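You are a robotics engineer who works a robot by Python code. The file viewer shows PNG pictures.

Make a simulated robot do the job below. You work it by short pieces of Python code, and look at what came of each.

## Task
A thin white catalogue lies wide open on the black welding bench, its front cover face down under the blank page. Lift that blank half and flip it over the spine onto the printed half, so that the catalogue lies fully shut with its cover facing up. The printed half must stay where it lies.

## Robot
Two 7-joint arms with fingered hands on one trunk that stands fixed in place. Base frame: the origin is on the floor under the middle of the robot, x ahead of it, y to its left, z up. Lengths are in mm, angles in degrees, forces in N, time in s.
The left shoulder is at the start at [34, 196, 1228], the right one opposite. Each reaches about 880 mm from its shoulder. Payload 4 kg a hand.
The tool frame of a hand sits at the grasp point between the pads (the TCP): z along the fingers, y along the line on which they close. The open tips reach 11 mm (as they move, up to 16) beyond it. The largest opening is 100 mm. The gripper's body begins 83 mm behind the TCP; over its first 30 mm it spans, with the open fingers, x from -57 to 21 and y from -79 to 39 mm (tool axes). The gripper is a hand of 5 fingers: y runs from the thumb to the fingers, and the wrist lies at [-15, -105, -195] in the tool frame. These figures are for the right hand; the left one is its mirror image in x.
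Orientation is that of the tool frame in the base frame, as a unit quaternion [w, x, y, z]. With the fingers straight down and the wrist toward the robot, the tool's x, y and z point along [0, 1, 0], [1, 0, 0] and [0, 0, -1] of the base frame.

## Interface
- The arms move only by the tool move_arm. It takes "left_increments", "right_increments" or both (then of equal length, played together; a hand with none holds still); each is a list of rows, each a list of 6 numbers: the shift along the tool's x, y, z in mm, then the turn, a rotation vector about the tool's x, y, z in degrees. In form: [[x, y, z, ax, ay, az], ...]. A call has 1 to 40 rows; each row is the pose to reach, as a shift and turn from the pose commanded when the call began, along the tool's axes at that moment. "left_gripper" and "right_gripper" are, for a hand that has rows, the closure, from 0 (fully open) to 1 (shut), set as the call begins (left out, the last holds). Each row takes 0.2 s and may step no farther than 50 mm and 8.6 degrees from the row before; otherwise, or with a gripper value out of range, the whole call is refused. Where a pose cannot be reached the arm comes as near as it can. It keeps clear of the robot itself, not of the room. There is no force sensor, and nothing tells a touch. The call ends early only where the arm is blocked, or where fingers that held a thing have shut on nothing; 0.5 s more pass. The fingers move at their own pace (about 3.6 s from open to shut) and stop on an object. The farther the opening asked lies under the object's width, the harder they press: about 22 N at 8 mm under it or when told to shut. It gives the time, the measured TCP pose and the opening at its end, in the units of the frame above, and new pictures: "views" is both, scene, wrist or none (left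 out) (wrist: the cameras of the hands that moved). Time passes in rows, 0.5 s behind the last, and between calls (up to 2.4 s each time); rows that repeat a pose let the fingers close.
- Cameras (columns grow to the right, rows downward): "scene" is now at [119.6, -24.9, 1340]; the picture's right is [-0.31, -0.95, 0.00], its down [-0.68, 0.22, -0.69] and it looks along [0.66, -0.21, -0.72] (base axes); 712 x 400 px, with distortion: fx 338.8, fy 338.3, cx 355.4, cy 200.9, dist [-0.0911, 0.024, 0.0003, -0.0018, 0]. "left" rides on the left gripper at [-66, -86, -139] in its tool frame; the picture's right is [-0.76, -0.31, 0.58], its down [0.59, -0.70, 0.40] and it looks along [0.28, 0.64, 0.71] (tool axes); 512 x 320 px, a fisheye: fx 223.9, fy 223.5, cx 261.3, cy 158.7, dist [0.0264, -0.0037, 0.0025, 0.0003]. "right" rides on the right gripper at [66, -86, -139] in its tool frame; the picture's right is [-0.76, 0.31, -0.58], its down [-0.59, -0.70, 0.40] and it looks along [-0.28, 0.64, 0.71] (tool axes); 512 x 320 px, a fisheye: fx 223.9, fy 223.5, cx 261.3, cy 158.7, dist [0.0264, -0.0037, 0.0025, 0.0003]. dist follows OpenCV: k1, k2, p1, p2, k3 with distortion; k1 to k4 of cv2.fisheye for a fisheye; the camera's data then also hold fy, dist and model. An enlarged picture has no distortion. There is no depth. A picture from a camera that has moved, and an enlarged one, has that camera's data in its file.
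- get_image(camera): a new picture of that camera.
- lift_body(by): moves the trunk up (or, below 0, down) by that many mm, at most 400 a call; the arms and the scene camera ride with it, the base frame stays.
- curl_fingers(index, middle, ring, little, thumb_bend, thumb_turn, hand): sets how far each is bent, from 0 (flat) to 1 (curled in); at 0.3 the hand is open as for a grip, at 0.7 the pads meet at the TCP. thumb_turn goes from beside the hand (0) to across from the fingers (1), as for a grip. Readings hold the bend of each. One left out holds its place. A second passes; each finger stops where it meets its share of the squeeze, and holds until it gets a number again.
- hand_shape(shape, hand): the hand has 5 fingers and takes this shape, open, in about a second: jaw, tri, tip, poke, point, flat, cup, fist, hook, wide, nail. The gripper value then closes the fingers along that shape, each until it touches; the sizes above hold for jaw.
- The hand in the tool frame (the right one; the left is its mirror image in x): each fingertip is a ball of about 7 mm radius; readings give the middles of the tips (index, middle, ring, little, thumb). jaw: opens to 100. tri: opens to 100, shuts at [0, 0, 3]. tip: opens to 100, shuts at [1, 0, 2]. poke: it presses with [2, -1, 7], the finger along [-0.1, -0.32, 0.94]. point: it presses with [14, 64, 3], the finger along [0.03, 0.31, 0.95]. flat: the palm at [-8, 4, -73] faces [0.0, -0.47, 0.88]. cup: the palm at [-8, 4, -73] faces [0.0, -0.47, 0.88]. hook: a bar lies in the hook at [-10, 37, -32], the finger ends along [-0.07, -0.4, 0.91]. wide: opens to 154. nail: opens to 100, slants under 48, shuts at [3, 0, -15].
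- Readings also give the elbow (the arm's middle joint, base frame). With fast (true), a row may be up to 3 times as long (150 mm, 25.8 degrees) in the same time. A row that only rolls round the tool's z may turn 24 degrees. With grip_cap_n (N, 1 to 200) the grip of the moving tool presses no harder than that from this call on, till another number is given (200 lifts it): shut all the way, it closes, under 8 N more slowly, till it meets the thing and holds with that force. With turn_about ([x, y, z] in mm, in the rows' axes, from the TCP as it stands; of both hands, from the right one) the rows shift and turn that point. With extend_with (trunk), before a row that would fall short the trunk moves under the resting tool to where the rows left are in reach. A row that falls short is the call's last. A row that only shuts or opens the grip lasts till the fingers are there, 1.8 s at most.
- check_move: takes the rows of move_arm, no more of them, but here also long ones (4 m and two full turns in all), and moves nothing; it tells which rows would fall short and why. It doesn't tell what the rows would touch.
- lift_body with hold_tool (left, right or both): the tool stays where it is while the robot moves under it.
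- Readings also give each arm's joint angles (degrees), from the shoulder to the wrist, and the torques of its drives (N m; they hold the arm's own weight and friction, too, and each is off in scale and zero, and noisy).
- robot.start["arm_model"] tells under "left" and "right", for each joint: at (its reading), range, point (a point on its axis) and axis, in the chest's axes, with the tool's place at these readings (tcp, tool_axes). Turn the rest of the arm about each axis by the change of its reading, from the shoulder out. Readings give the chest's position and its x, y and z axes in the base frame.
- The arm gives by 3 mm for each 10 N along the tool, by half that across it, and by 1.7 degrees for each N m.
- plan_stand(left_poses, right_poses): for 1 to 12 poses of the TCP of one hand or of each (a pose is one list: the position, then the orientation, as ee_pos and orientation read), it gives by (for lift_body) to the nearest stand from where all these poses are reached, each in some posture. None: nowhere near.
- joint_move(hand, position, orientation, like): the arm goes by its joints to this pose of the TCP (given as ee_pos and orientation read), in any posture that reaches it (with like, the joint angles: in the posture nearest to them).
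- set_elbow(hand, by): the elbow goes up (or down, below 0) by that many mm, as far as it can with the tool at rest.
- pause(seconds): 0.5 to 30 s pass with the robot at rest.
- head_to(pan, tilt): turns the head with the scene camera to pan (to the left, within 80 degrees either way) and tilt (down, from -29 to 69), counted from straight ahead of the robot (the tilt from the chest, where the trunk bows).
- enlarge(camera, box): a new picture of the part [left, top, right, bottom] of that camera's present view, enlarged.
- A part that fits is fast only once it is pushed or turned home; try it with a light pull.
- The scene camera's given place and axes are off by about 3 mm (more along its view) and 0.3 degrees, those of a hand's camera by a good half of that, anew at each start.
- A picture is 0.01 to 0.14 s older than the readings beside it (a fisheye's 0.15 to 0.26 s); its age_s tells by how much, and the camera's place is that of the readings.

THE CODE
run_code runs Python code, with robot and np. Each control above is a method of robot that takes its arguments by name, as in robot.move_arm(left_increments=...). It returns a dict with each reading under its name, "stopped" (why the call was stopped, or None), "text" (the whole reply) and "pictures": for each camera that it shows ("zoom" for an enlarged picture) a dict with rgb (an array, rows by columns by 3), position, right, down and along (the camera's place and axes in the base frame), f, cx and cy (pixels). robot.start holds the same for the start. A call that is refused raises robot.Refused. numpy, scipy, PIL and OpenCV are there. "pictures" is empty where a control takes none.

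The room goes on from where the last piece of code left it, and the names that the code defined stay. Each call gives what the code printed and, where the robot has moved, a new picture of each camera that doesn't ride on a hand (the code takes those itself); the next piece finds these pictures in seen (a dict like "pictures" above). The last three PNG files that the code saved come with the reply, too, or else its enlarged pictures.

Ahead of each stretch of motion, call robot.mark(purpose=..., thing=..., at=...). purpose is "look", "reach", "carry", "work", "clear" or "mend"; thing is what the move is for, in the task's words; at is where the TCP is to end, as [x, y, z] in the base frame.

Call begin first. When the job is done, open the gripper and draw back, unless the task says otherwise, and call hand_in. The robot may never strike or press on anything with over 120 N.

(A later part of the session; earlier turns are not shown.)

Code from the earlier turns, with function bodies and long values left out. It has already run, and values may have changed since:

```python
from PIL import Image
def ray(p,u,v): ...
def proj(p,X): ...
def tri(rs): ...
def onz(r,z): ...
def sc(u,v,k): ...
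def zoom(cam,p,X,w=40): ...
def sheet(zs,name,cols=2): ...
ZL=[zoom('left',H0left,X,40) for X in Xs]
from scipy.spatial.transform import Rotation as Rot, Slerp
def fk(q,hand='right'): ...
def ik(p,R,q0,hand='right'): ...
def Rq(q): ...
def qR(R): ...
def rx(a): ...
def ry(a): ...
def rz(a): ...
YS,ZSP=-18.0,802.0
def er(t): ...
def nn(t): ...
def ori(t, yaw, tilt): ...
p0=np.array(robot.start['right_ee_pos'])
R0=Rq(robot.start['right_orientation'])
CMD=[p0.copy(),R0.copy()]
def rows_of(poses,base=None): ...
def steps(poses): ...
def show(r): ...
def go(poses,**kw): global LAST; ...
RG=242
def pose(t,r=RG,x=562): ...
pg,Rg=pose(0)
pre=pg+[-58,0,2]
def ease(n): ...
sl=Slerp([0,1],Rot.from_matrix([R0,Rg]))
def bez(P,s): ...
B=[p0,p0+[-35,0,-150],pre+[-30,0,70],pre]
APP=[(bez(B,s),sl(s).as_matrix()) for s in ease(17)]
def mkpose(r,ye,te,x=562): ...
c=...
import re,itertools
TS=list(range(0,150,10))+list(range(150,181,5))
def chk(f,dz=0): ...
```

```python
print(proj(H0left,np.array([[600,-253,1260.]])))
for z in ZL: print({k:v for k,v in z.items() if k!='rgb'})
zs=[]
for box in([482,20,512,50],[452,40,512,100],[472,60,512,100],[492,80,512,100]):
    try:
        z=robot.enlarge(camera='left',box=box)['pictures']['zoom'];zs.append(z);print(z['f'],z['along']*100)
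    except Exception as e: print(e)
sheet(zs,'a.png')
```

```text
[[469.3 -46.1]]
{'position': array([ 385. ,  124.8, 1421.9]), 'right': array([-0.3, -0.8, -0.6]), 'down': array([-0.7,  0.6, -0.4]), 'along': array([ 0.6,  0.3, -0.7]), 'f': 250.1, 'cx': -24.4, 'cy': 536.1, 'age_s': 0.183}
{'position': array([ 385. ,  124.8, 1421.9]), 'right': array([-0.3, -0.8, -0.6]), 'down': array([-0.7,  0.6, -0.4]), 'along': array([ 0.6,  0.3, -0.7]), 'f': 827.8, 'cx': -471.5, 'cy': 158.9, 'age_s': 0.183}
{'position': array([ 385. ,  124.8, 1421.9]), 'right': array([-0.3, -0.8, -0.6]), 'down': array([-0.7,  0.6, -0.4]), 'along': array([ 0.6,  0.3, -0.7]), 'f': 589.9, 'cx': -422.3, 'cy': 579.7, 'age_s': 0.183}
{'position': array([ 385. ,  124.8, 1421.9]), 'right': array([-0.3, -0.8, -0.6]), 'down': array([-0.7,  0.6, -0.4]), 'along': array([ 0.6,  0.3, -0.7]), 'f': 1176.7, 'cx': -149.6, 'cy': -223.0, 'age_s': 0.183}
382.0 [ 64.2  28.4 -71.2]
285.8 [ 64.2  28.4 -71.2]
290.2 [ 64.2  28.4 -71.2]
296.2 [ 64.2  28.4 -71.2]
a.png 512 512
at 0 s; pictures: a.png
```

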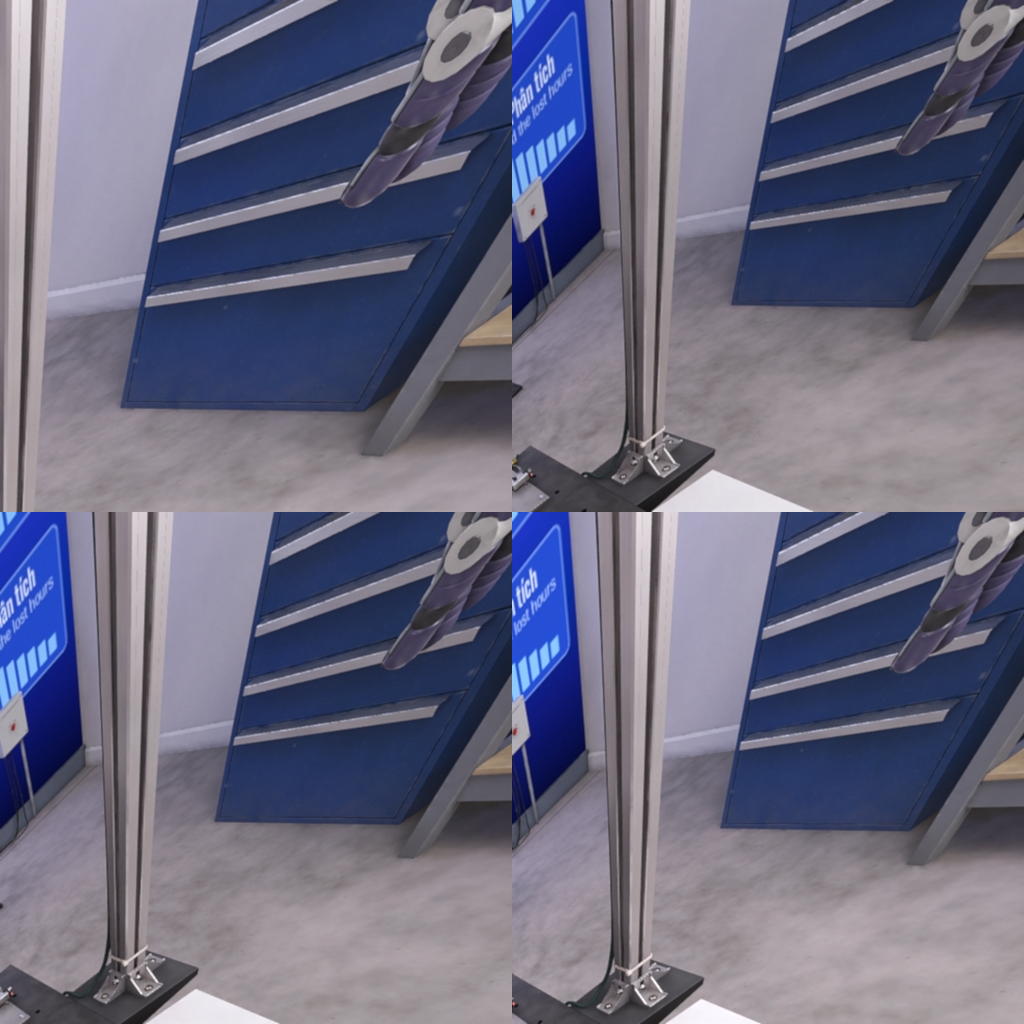

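```python
def ony(r,y):o,d=r;return o+d*(y-o[1])/d[1]
for n,(u,v) in {'tip':(345,205),'nail':(342,198),'dip':(395,140),'pip':(452,46),'backdip':(378,145),'backpip':(427,35)}.items():
    print(n,R0.T@(ony(ray(zs[0],u,v),-245)-p0))
from scipy.interpolate import PchipInterpolator as PI
RG=232
fy_=PI([0,60,110,170],[3,6,6,5]);ft_=PI([0,90,170],[15,-5,-25])
def pose(t,r=None,x=563):
    return np.array([x,YS,ZSP])+(r or RG)*er(t)-1.5*nn(t),ori(t,float(fy_(min(t,170))),float(ft_(min(t,170))))
pg,Rg=pose(0);pre=pg+[-55,0,2]
sl=Slerp([0,1],Rot.from_matrix([R0,Rg]));B=[p0,p0+[-35,0,-150],pre+[-35,0,70],pre]
APP=[(bez(B,s),sl(s).as_matrix()) for s in ease(17)]
pe,Re=pose(172)
END=[(pe+[0,0,0],ori(175,5,-35)),(pe+[-30,0,0],ori(175,5,-35)),(pe+[-60,-30,70],ori(165,5,-30))]
print(robot.check_move(right_increments=rows_of(APP+[pose(t) for t in range(0,171,10)]+END))['text'])
print(pg,pre,pe)
```

```text
tip [ 8.3 61.8  4.1]
nail [ 8.3 64.1  1.4]
dip [  8.3  53.6 -13.1]
pip [  8.3  48.7 -34.4]
backdip [  8.3  58.8 -13.1]
backpip [  8.3  58.1 -39.9]
every row is in reach
right fingertips at the last pose, as now bent (base frame): [[473.0, 191.0, 858.0], [477.0, 208.0, 859.0], [475.0, 225.0, 865.0], [460.0, 237.0, 883.0], [532.0, 167.0, 952.0]]
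[ 563.  -250.   800.5] [ 508.  -250.   802.5] [563.  211.5 835.8]
at 0 s; pictures: scene
```

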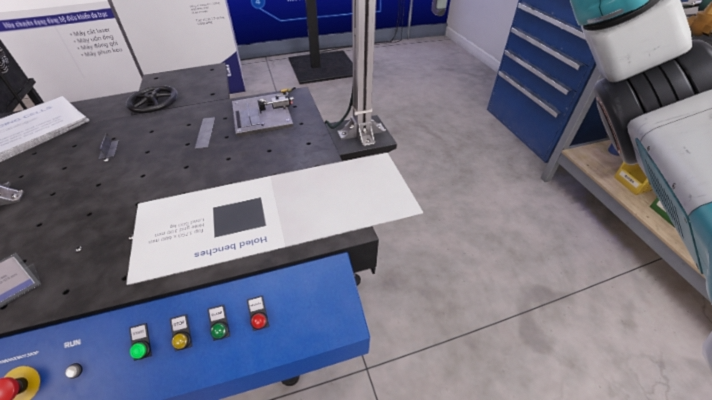

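```python
print(steps(APP))
robot.mark(purpose='reach',thing='blank half of the catalogue',at=[float(v) for v in pre])
r=go(APP,right_gripper=0.6)
def snap():
    global HL,HR
    HR=robot.get_image(camera='right')['pictures']['right'];HL=robot.get_image(camera='left')['pictures']['left']
    Image.fromarray(HR['rgb']).resize((1536,960),Image.LANCZOS).save('hr.png')
snap()
S1=robot.get_image(camera='scene')['pictures']['scene']
za=zoom('scene',S1,[520,-250,802],70);zb=zoom('left',HL,[480,-230,802],25)
sheet([za,zb],'a.png')
```

```text
(np.float64(43.04330658340533), np.float64(6.614769760973165))
stopped None t 3.9
ee_pos [506.6, -249.6, 801.0]
gripper_width 38.8
bend [0.54, 0.54, 0.54, 0.54, 0.54, 1.0]
fingertips [[6.0, 27.0, 4.2], [-11.0, 27.3, 4.0], [-26.9, 27.1, 1.1], [-42.0, 28.5, -11.9], [1.0, -28.4, 2.6]]
joint angles [1.2, 34.3, -36.5, 79.2, -123.8, -56.6, 156.2]
elbow [48.6, -376.2, 933.4]
err [-1.4  0.4 -1.5] [-0.   0.1 -0.2]
tips world
 [[ 517.4 -243.   826. ]
 [ 518.1 -260.   826.3]
 [ 516.1 -276.1  826.9]
 [ 504.6 -291.7  831.6]
 [ 501.7 -248.9  772.9]]
chest [14.5, -0.4, 1228.3]
a.png 512 712
at 4 s; pictures: scene, hr.png, a.png
```

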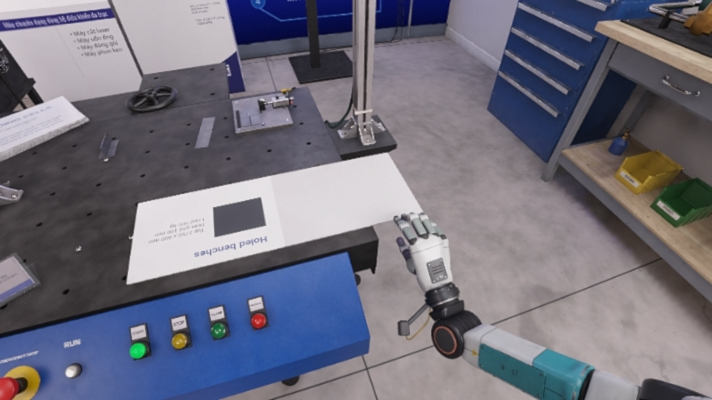

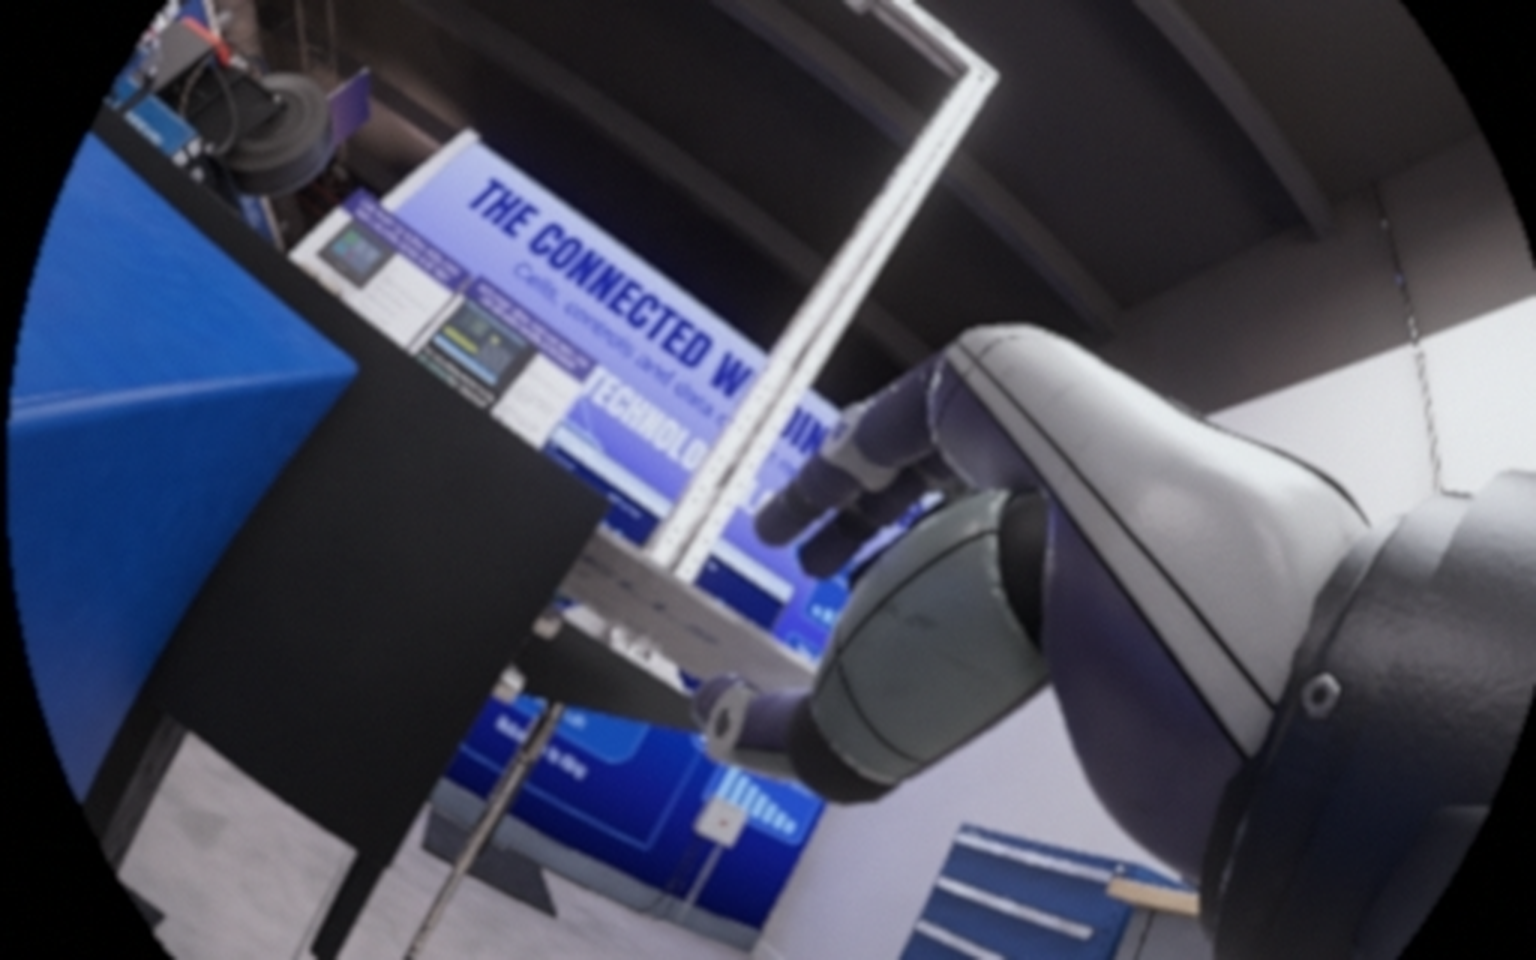

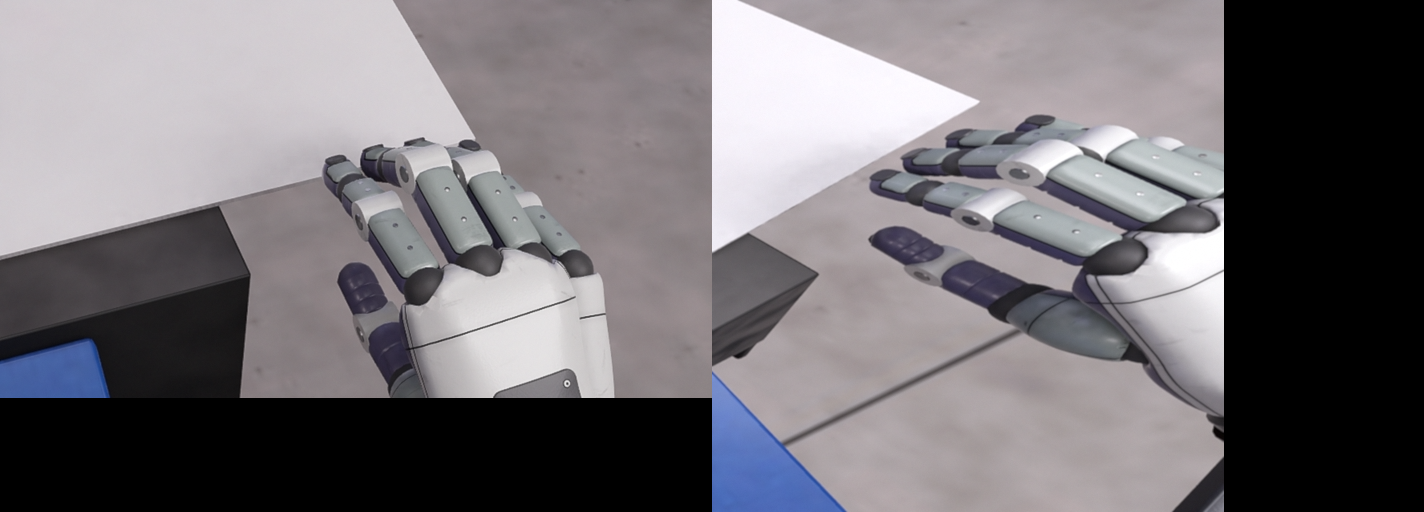

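```python
zc=zoom('right',HR,[539,-240,801],45)
Image.fromarray(zc['rgb']).resize((1024,1024),Image.LANCZOS).save('b.png')
Pn=np.array(LAST['right_ee_pos']);Rn=Rq(LAST['right_orientation'])
for n,a,b in[('idxPIP',(360,222),(970,220)),('midPIP',(404,173),(1019,174)),('thumbIP',(360,340),(922,275)),('idxnail',(335,160),(884,175)),('midnail',(373,149),(914,154))]:
    X,e=tri([ray(za,*a),ray(zb,b[0]-712,b[1])]);print(n,X,e,Rn.T@(X-Pn))
print(proj(zc,np.array([[539,-240,802.],[539,-240,799.],[502,-201,799.]]))*2)
print(robot.check_move(right_increments=rows_of([pose(t) for t in range(0,171,5)]+END))['text'])
```

```text
idxPIP [ 483.9 -235.   837.8] [1.8, 1.8] [ 15.7  29.8 -30.8]
midPIP [ 488.8 -253.3  854.3] [1.8, 1.8] [ -2.9  46.8 -31.3]
thumbIP [ 483.3 -243.9  759.9] [3.3, 3.3] [  6.9 -45.6 -11.5]
idxnail [ 523.7 -242.5  828.1] [2.1, 2.1] [ 6.3 30.7  9.8]
midnail [ 526.2 -260.3  825.7] [2.0, 2.0] [-11.6  28.8  12. ]
[[540.3 496.2]
 [522.  527.5]
 [216.6 170. ]]
every row is in reach
right fingertips at the last pose, as now bent (base frame): [[490.0, 184.0, 879.0], [492.0, 200.0, 884.0], [491.0, 216.0, 889.0], [480.0, 230.0, 898.0], [517.0, 175.0, 927.0]]
at 4 s; pictures: scene, b.png
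```

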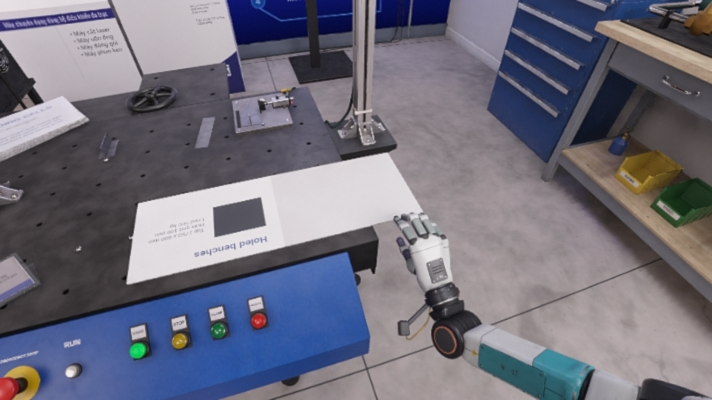

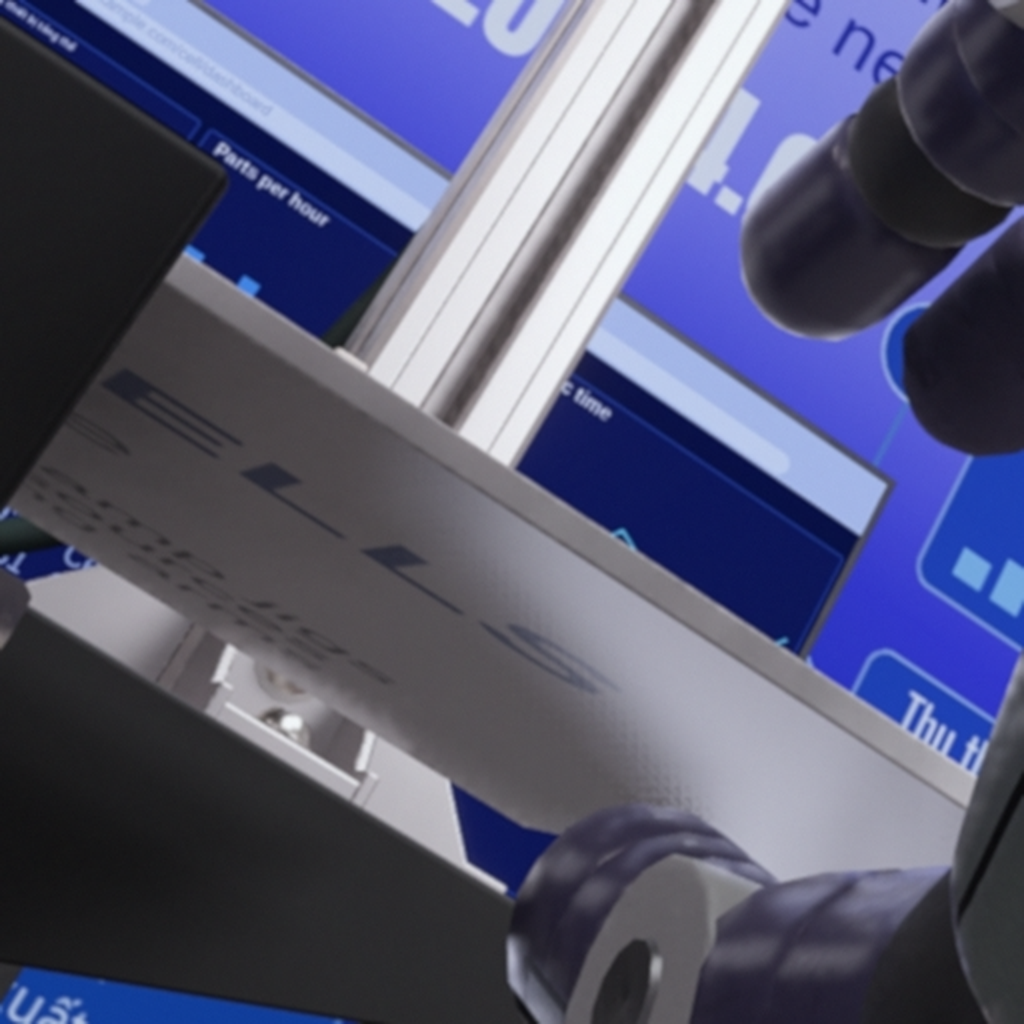

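```python
ZSP=803.5
fy_=PI([0,60,110,170],[3,6,6,4]);ft_=PI([0,90,170],[15,-3,-20])
def pose(t,r=None,x=564):
    return np.array([x,YS,ZSP])+(r or RG)*er(t),ori(t,float(fy_(min(t,170))),float(ft_(min(t,170))))
pg,Rg=pose(0)
INS=[(CMD[0]+(pg-CMD[0])*s,Rg) for s in ease(6)]
robot.mark(purpose='reach',thing='blank half of the catalogue',at=[float(v) for v in pg])
r=go(INS,right_gripper=0.89)
assert r['stopped'] is None
A1=[pose(55*s) for s in ease(13)];print(steps(A1))
robot.mark(purpose='work',thing='blank half of the catalogue',at=[float(v) for v in A1[-1][0]])
r=go(A1)
snap()
S1=robot.get_image(camera='scene')['pictures']['scene']
za=zoom('scene',S1,CMD[0],70);zb=zoom('left',HL,CMD[0],25)
zn=zoom('left',HL,[540,281,802],40);zm=zoom('left',HL,[541,-18,802],40)
sheet([za,zb,zn,zm],'a.png')
```

```text
stopped None t 5.6
ee_pos [562.7, -248.4, 802.1]
gripper_width 11.3
bend [0.66, 0.66, 0.65, 0.67, 0.66, 1.0]
fingertips [[6.2, 11.7, 3.0], [-11.4, 13.0, 4.7], [-26.3, 13.0, 1.2], [-42.4, 15.0, -12.4], [0.8, -13.4, 2.7]]
joint angles [10.3, 31.2, -38.7, 70.2, -124.1, -54.5, 159.3]
elbow [98.3, -357.8, 928.0]
err [-1.3  1.6 -1.4] [ 0.   0.3 -0.1]
tips world
 [[ 568.4 -241.9  812.6]
 [ 571.2 -259.4  813.4]
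 [ 568.6 -274.4  814.3]
 [ 556.8 -291.2  819.8]
 [ 561.7 -247.6  788.5]]
chest [14.6, -0.4, 1228.3]
(np.float64(25.63287741646614), np.float64(6.360428262182684))
stopped None t 8.5
ee_pos [562.4, -149.7, 991.3]
gripper_width 10.8
bend [0.66, 0.66, 0.65, 0.67, 0.66, 1.0]
fingertips [[6.2, 11.7, 3.0], [-10.4, 13.5, 3.0], [-26.3, 13.0, 1.2], [-42.4, 15.0, -12.4], [0.8, -13.4, 2.7]]
joint angles [7.8, 38.9, -25.1, 111.6, -128.1, -7.7, 108.2]
elbow [87.5, -404.0, 958.2]
err [-1.6  1.4 -2.2] [ 0.  -0.1  0.2]
tips world
 [[ 565.5 -136.5  992.5]
 [ 567.4 -144.5 1007. ]
 [ 567.2 -154.  1019.9]
 [ 555.5 -161.6 1035.9]
 [ 564.1 -160.2  982.7]]
chest [14.7, 1.2, 1228.0]
a.png 512 712
at 9 s; pictures: scene, hr.png, a.png
```

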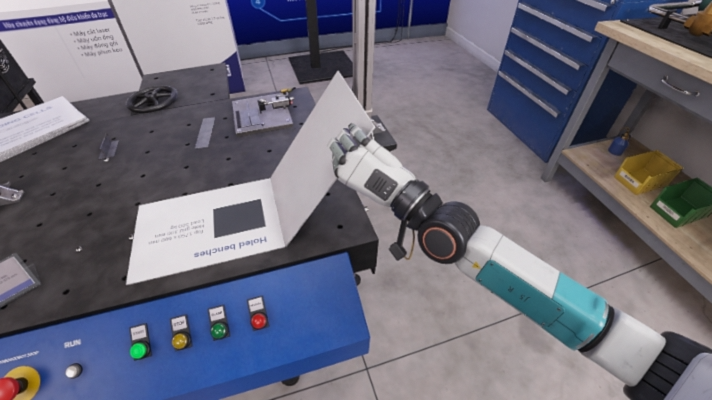

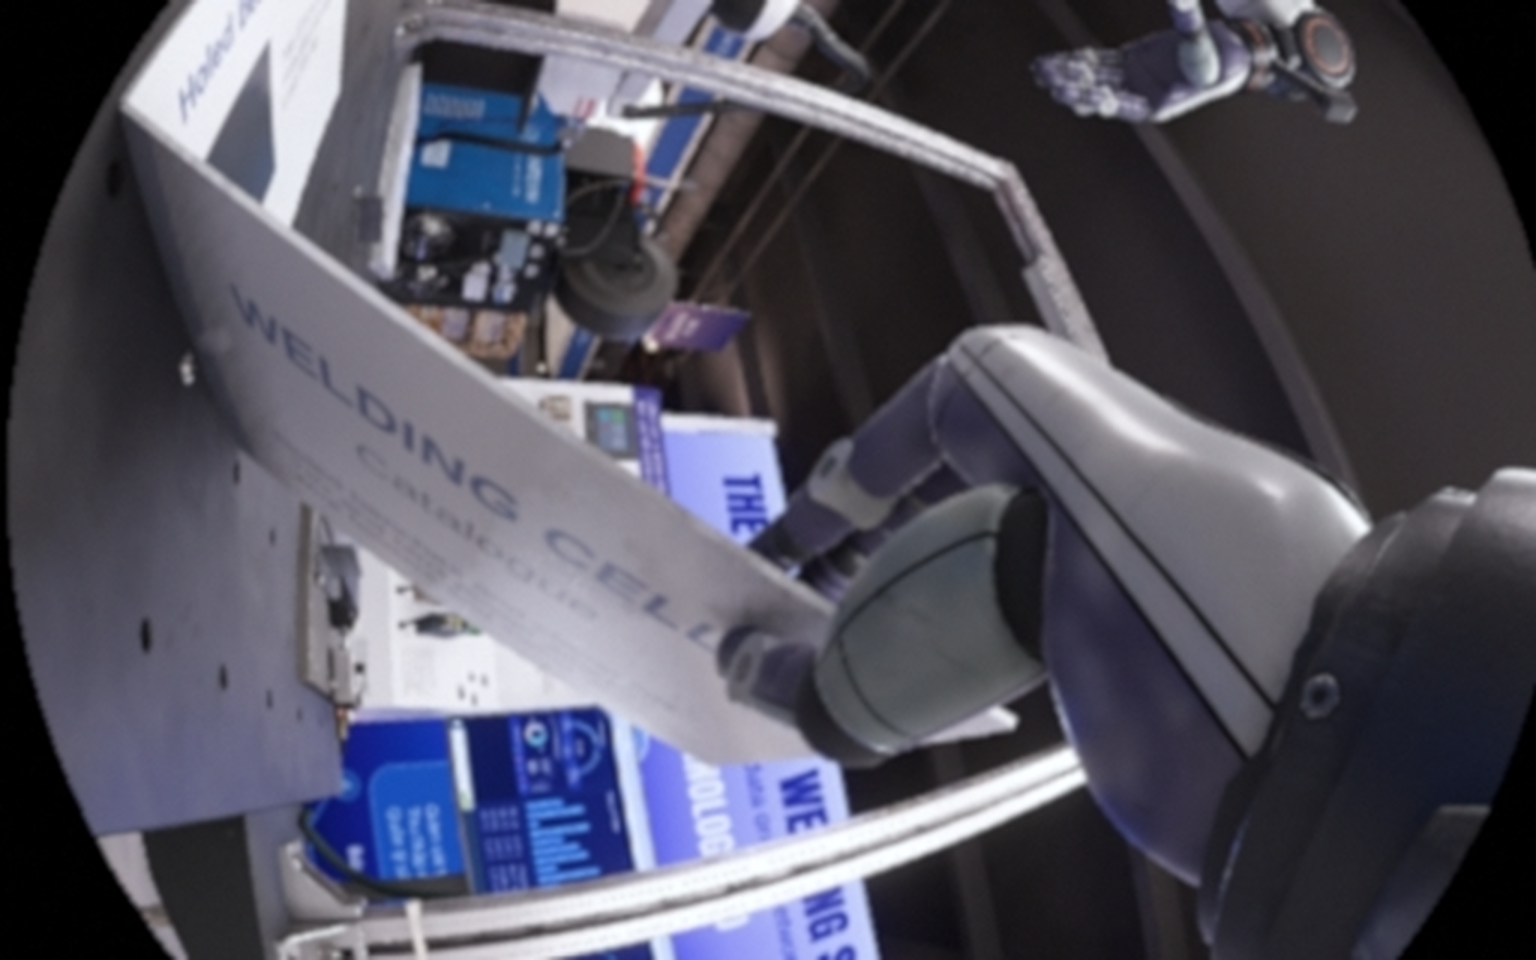

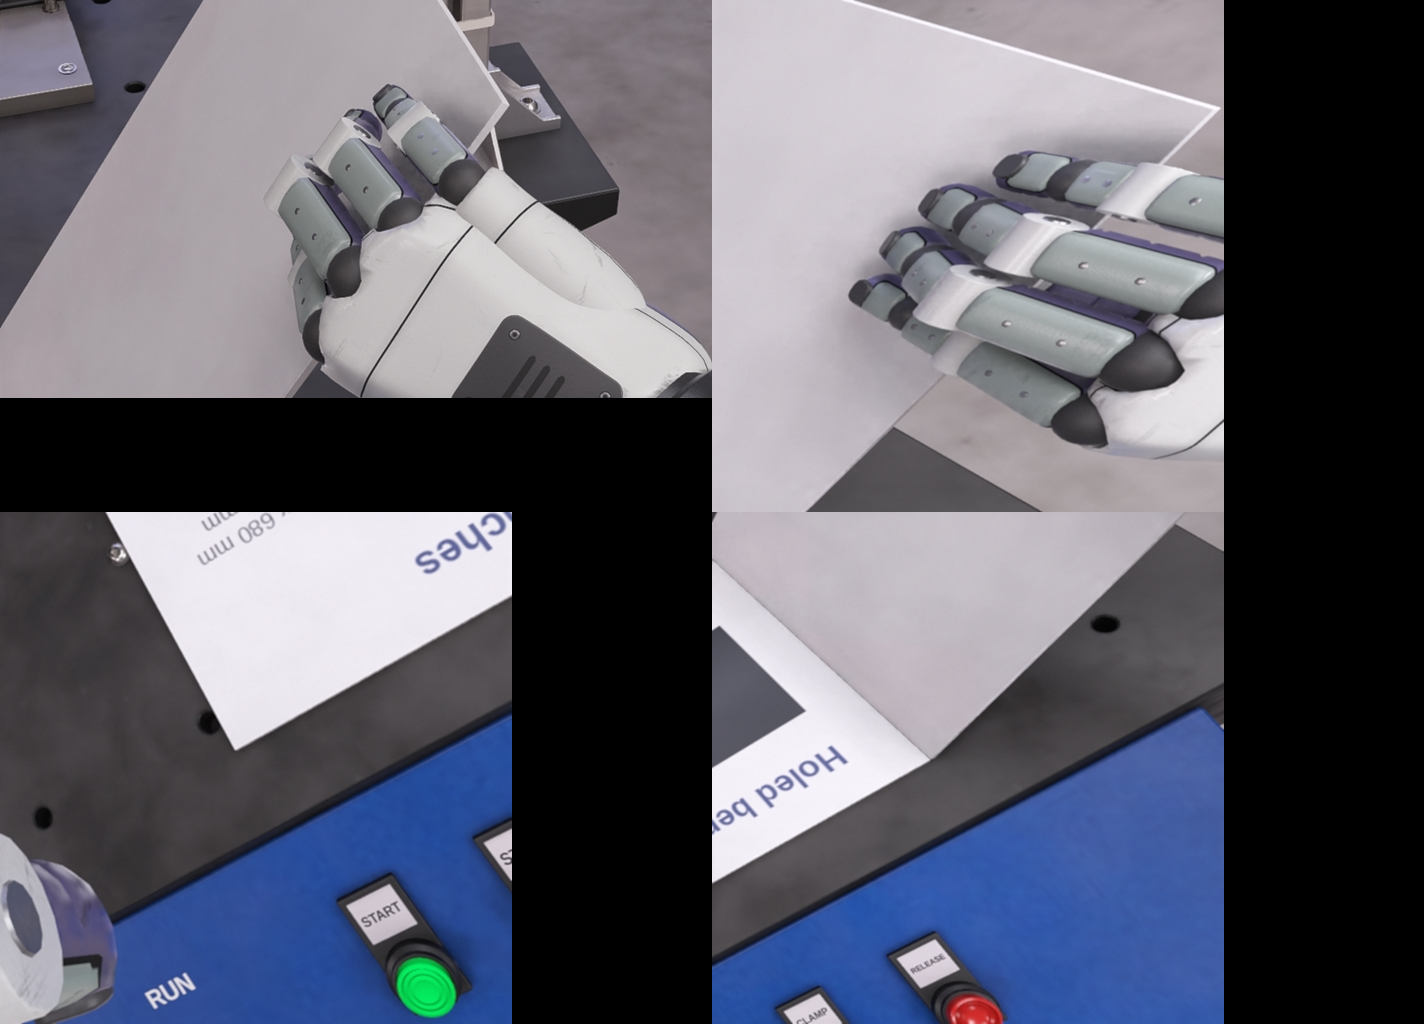

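```python
def trap(n,a=0.25):
    v=np.minimum(1,np.minimum((np.arange(n)+.5)/(a*n),(n-np.arange(n)-.5)/(a*n)));return np.cumsum(v)/v.sum()
A2=[pose(55+(168-55)*s) for s in trap(24)];print(steps(A2))
pe,Re=A2[-1];print(pe)
END=[(pe+[0,0,0],ori(175,4,-28)),(pe+[-15,0,0],ori(175,4,-30)),(pe+[-35,0,0],ori(175,4,-30)),(pe+[-55,-20,40],ori(170,4,-30)),(pe+[-70,-80,110],ori(160,4,-25))]
print(robot.check_move(right_increments=rows_of(A2+END))['text'])
q=np.array(LAST['right_joint angles'])
for p,R in A2[1::2]+END:
    q,e=ik(p,R,q);print(q,round(e,1),fk(q)[2][3])
```

```text
(np.float64(25.40703753444808), np.float64(6.307112210867679))
[564.  208.9 851.7]
every row is in reach
right fingertips at the last pose, as now bent (base frame): [[489.0, 128.0, 948.0], [490.0, 145.0, 953.0], [489.0, 160.0, 959.0], [478.0, 174.0, 969.0], [500.0, 126.0, 971.0]]
[   8.2   37.9  -24.1  112.8 -124.3   -4.2  102.2] 0.0 [  89.1 -397.2  952.7]
[   8.5   32.8  -20.9  115.5 -125.6    6.    95.6] 0.0 [  92.9 -373.1  937.3]
[  11.    25.3  -19.4  118.7 -134.6   21.    92.2] 0.0 [ 108.5 -333.9  920.1]
[  15.9   18.8  -22.7  120.3 -144.9   35.5   89.6] 0.0 [ 137.2 -296.2  913.9]
[  21.3   13.3  -28.6  119.1 -153.6   47.5   86.6] 0.0 [ 168.  -261.5  916.3]
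[  26.6    8.2  -35.3  115.1 -161.    57.3   83.7] 0.0 [ 196.3 -228.   924.7]
[  45.4   14.7  -58.7  108.5 -164.    60.   101.9] 0.2 [ 275.9 -258.5  989.3]
[  49.9    7.7  -65.1   99.4 -164.    66.5   97.5] 0.0 [ 295.9 -215.3 1003.5]
[  52.7    0.2  -70.2   87.9 -163.6   71.1   92.4] 0.0 [ 304.3 -169.2 1014.6]
[  54.3   -6.3  -74.3   76.3 -162.7   73.3   88.1] 0.0 [ 304.9 -129.8 1024.2]
[  55.2  -10.5  -76.9   68.1 -161.9   73.8   85.5] 0.0 [ 302.3 -104.9 1030.6]
[  55.6  -11.9  -78.    65.2 -161.4   73.7   84.8] 0.0 [ 301.4  -96.4 1033.6]
[  59.2  -16.5  -76.1   56.4 -152.    78.6   76.2] 0.0 [ 306.   -70.6 1056.4]
[  59.   -15.5  -76.6   59.6 -149.9   80.8   77.3] 0.0 [ 307.2  -76.2 1054.3]
[  58.3  -14.1  -78.4   64.8 -150.    83.1   80.5] 0.0 [ 306.8  -84.1 1048.3]
[  58.4   -6.6  -76.1   81.6 -148.1   88.2   84.9] 0.0 [ 317.8 -127.7 1043.4]
[  57.5    6.8  -70.4  106.1 -148.7   91.6   90.6] 0.0 [ 321.9 -208.6 1037.5]
at 9 s; pictures: scene
```

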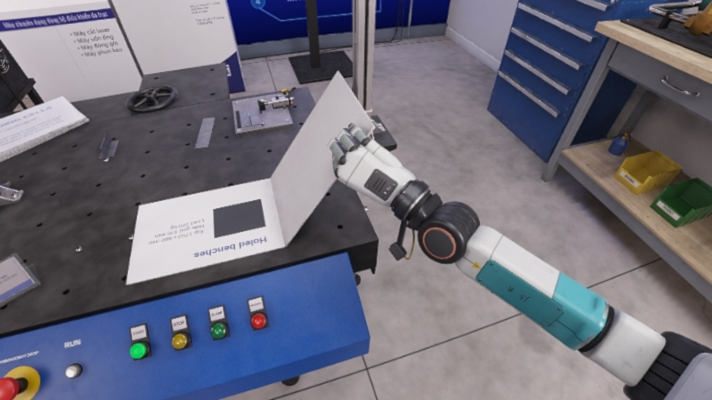

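```python
robot.mark(purpose='work',thing='blank half of the catalogue',at=[float(v) for v in pe])
r=go(A2)
snap()
S1=robot.get_image(camera='scene')['pictures']['scene']
za=zoom('scene',S1,CMD[0],70);zb=zoom('left',HL,CMD[0],35)
zn=zoom('left',HL,[640,130,802],80);zm=zoom('right',HR,CMD[0]+[0,0,-15],60)
sheet([za,zb,zn,zm],'a.png')
```

```text
stopped None t 14.5
ee_pos [562.0, 210.7, 850.8]
gripper_width 11.5
bend [0.65, 0.66, 0.65, 0.66, 0.66, 1.0]
fingertips [[5.8, 13.2, 3.0], [-10.7, 12.1, 3.6], [-26.3, 13.0, 1.2], [-42.2, 15.4, -11.8], [0.8, -13.4, 2.7]]
joint angles [65.3, -11.2, -92.3, 65.0, -148.9, 69.2, 94.9]
elbow [327.7, -100.4, 1075.2]
err [-2.   1.8 -0.9] [0. 0. 0.]
tips world
 [[560.  207.9 836.5]
 [562.1 223.8 840.7]
 [560.6 239.2 843.9]
 [548.8 255.2 849.5]
 [569.  207.  862. ]]
chest [14.7, 1.5, 1228.5]
a.png 512 712
at 15 s; pictures: scene, hr.png, a.png
```

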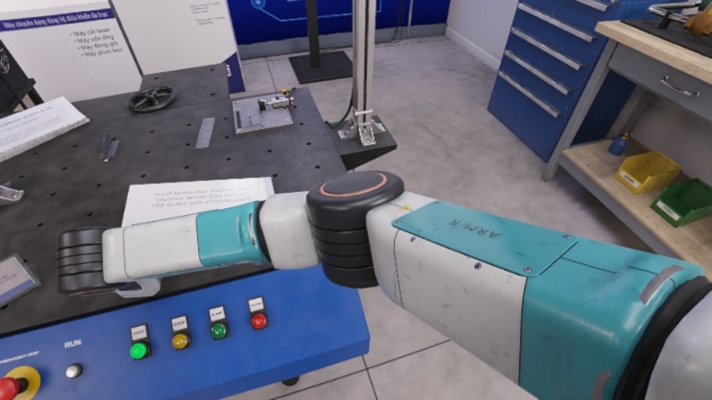

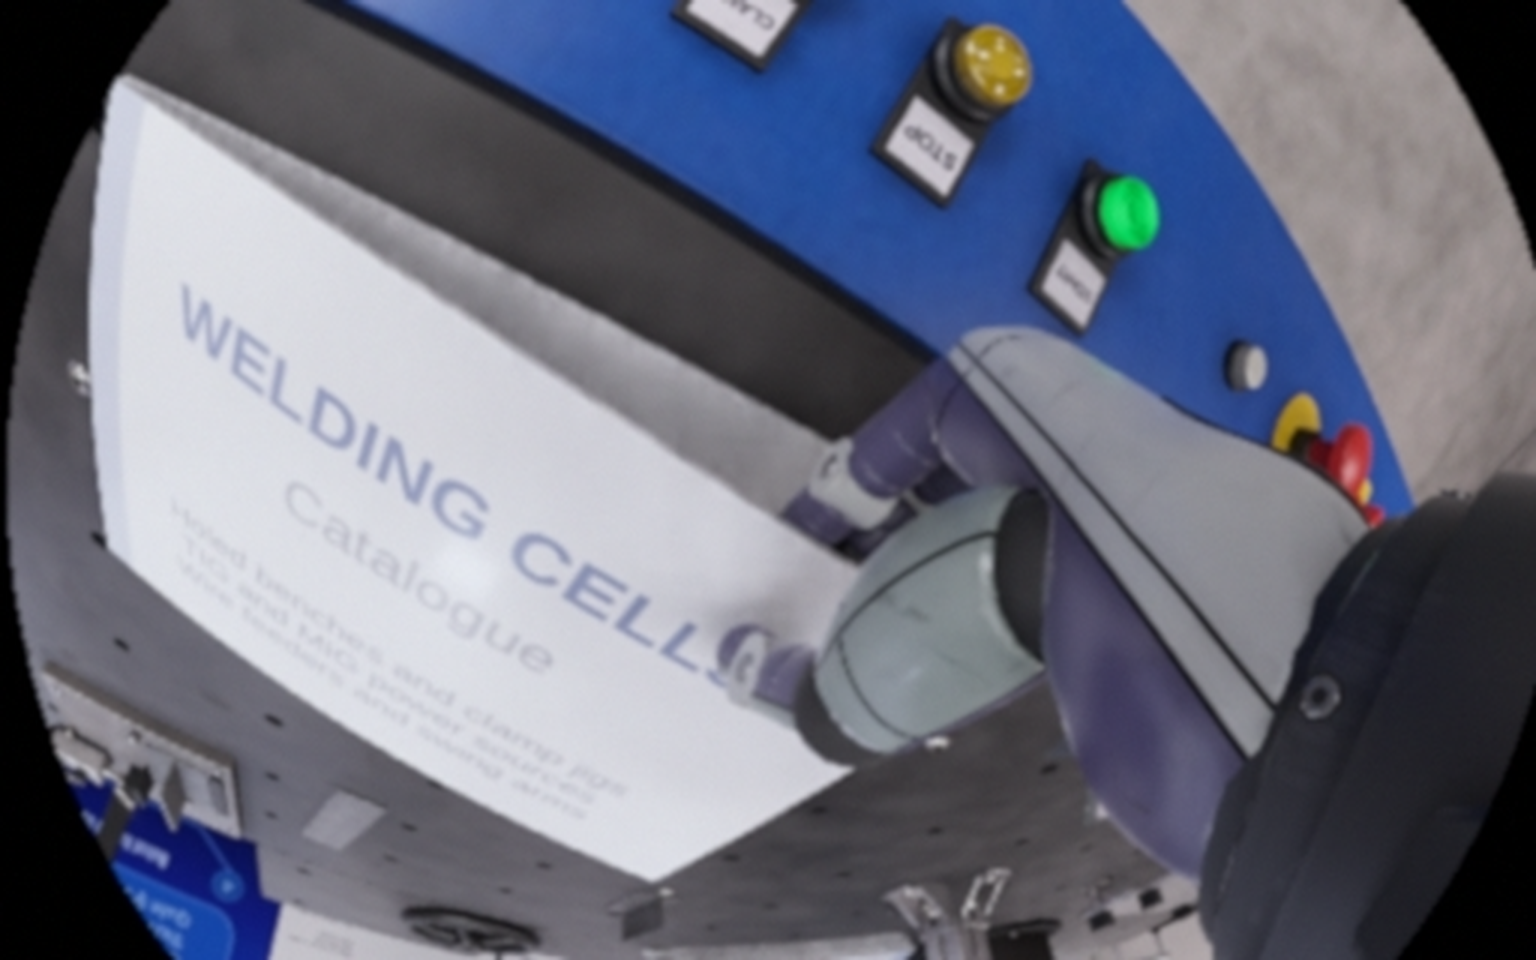

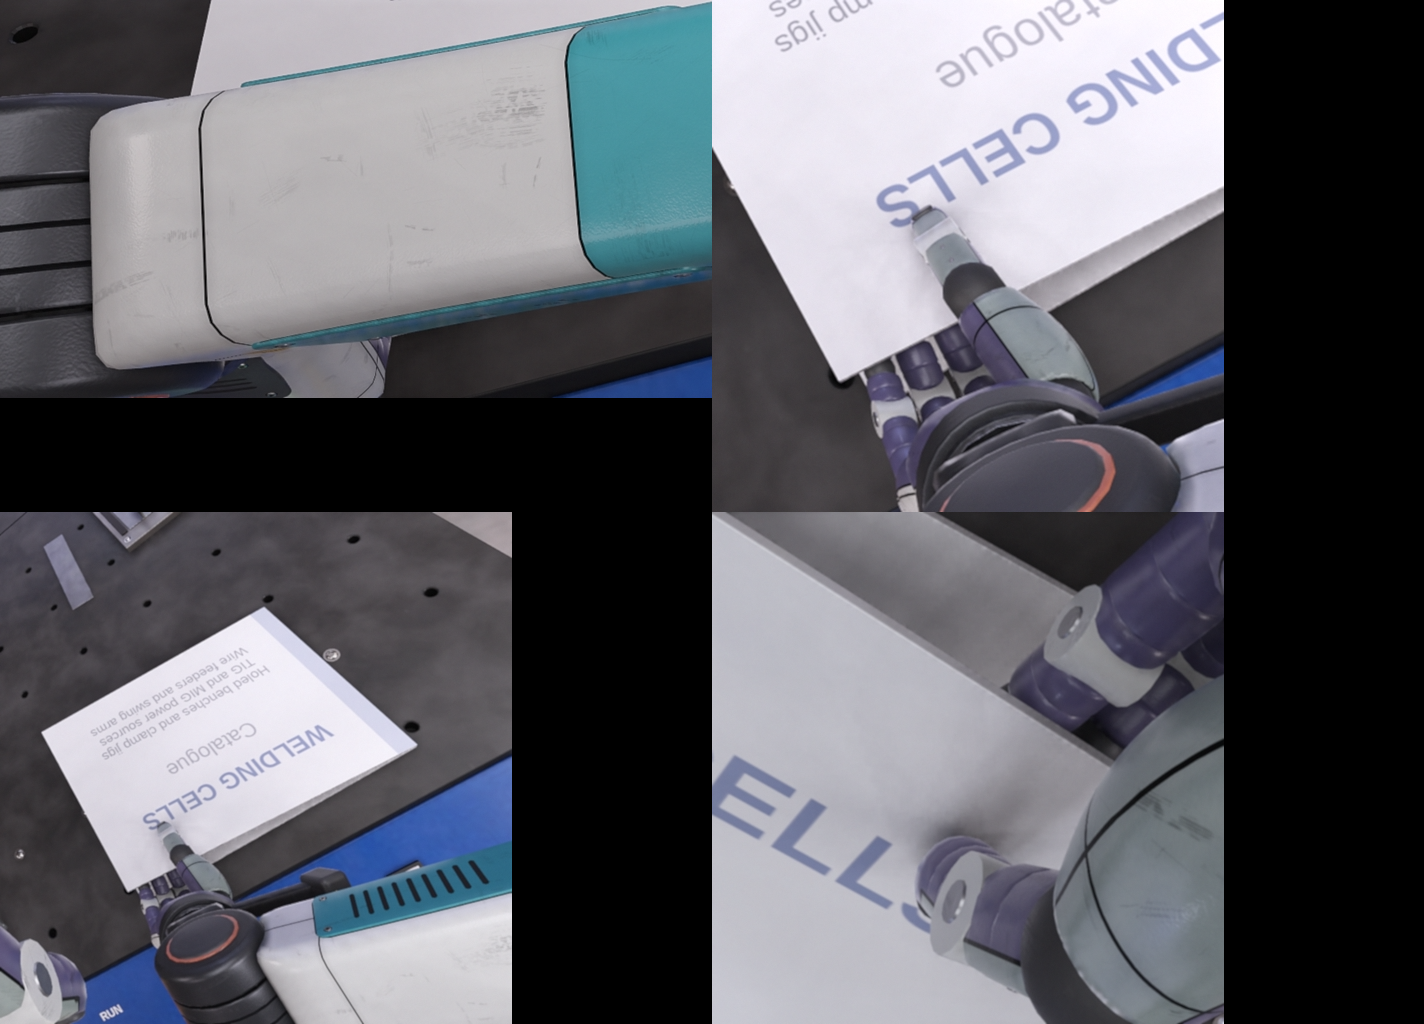

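```python
REL=[]
xs=PI([0,7,11,16],[564,565,563,538])
for i in range(1,17):
    s=min(1,i/10);s=s*s*(3-2*s)
    REL.append((np.array([float(xs(i)),pe[1]+4*s,pe[2]+1.8*s]),ori(168+9*s,4,-20-10*s)))
print(steps(REL));c=robot.check_move(right_increments=rows_of(REL));print(c['text'])
assert 'every row' in c['text']
robot.mark(purpose='work',thing='blank half of the catalogue',at=[float(v) for v in REL[-1][0]])
r=go(REL,right_gripper=0.3)
snap()
zb=zoom('left',HL,[540,281,802],40)
zn=zoom('left',HL,[640,130,802],80);zm=zoom('right',HR,[539,200,803],60)
sheet([ZL[3],zb,zn,zm],'a.png')
```

```text
(np.float64(7.258823529411643), np.float64(1.920805972057959))
every row is in reach
right fingertips at the last pose, as now bent (base frame): [[532.0, 209.0, 840.0], [534.0, 226.0, 840.0], [532.0, 242.0, 843.0], [522.0, 257.0, 848.0], [545.0, 213.0, 863.0]]
stopped None t 18.2
ee_pos [535.0, 213.7, 852.4]
gripper_width 69.6
bend [0.43, 0.42, 0.42, 0.44, 0.42, 0.99]
fingertips [[5.1, 40.8, 3.7], [-10.9, 41.7, 3.9], [-26.7, 42.7, 0.3], [-43.4, 42.3, -15.9], [-0.1, -43.4, 2.6]]
joint angles [67.0, -15.8, -90.2, 60.1, -137.6, 78.0, 85.5]
elbow [323.4, -70.4, 1087.3]
err [-3.   0.8 -1.1] [ 0.1 -0.2  0.1]
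tips world
 [[517.6 211.8 815. ]
 [518.4 227.8 815. ]
 [515.9 243.7 816.8]
 [503.2 260.9 826.1]
 [558.8 210.2 888.6]]
chest [14.7, 1.4, 1228.5]
a.png 512 512
at 18 s; pictures: scene, hr.png, a.png
```

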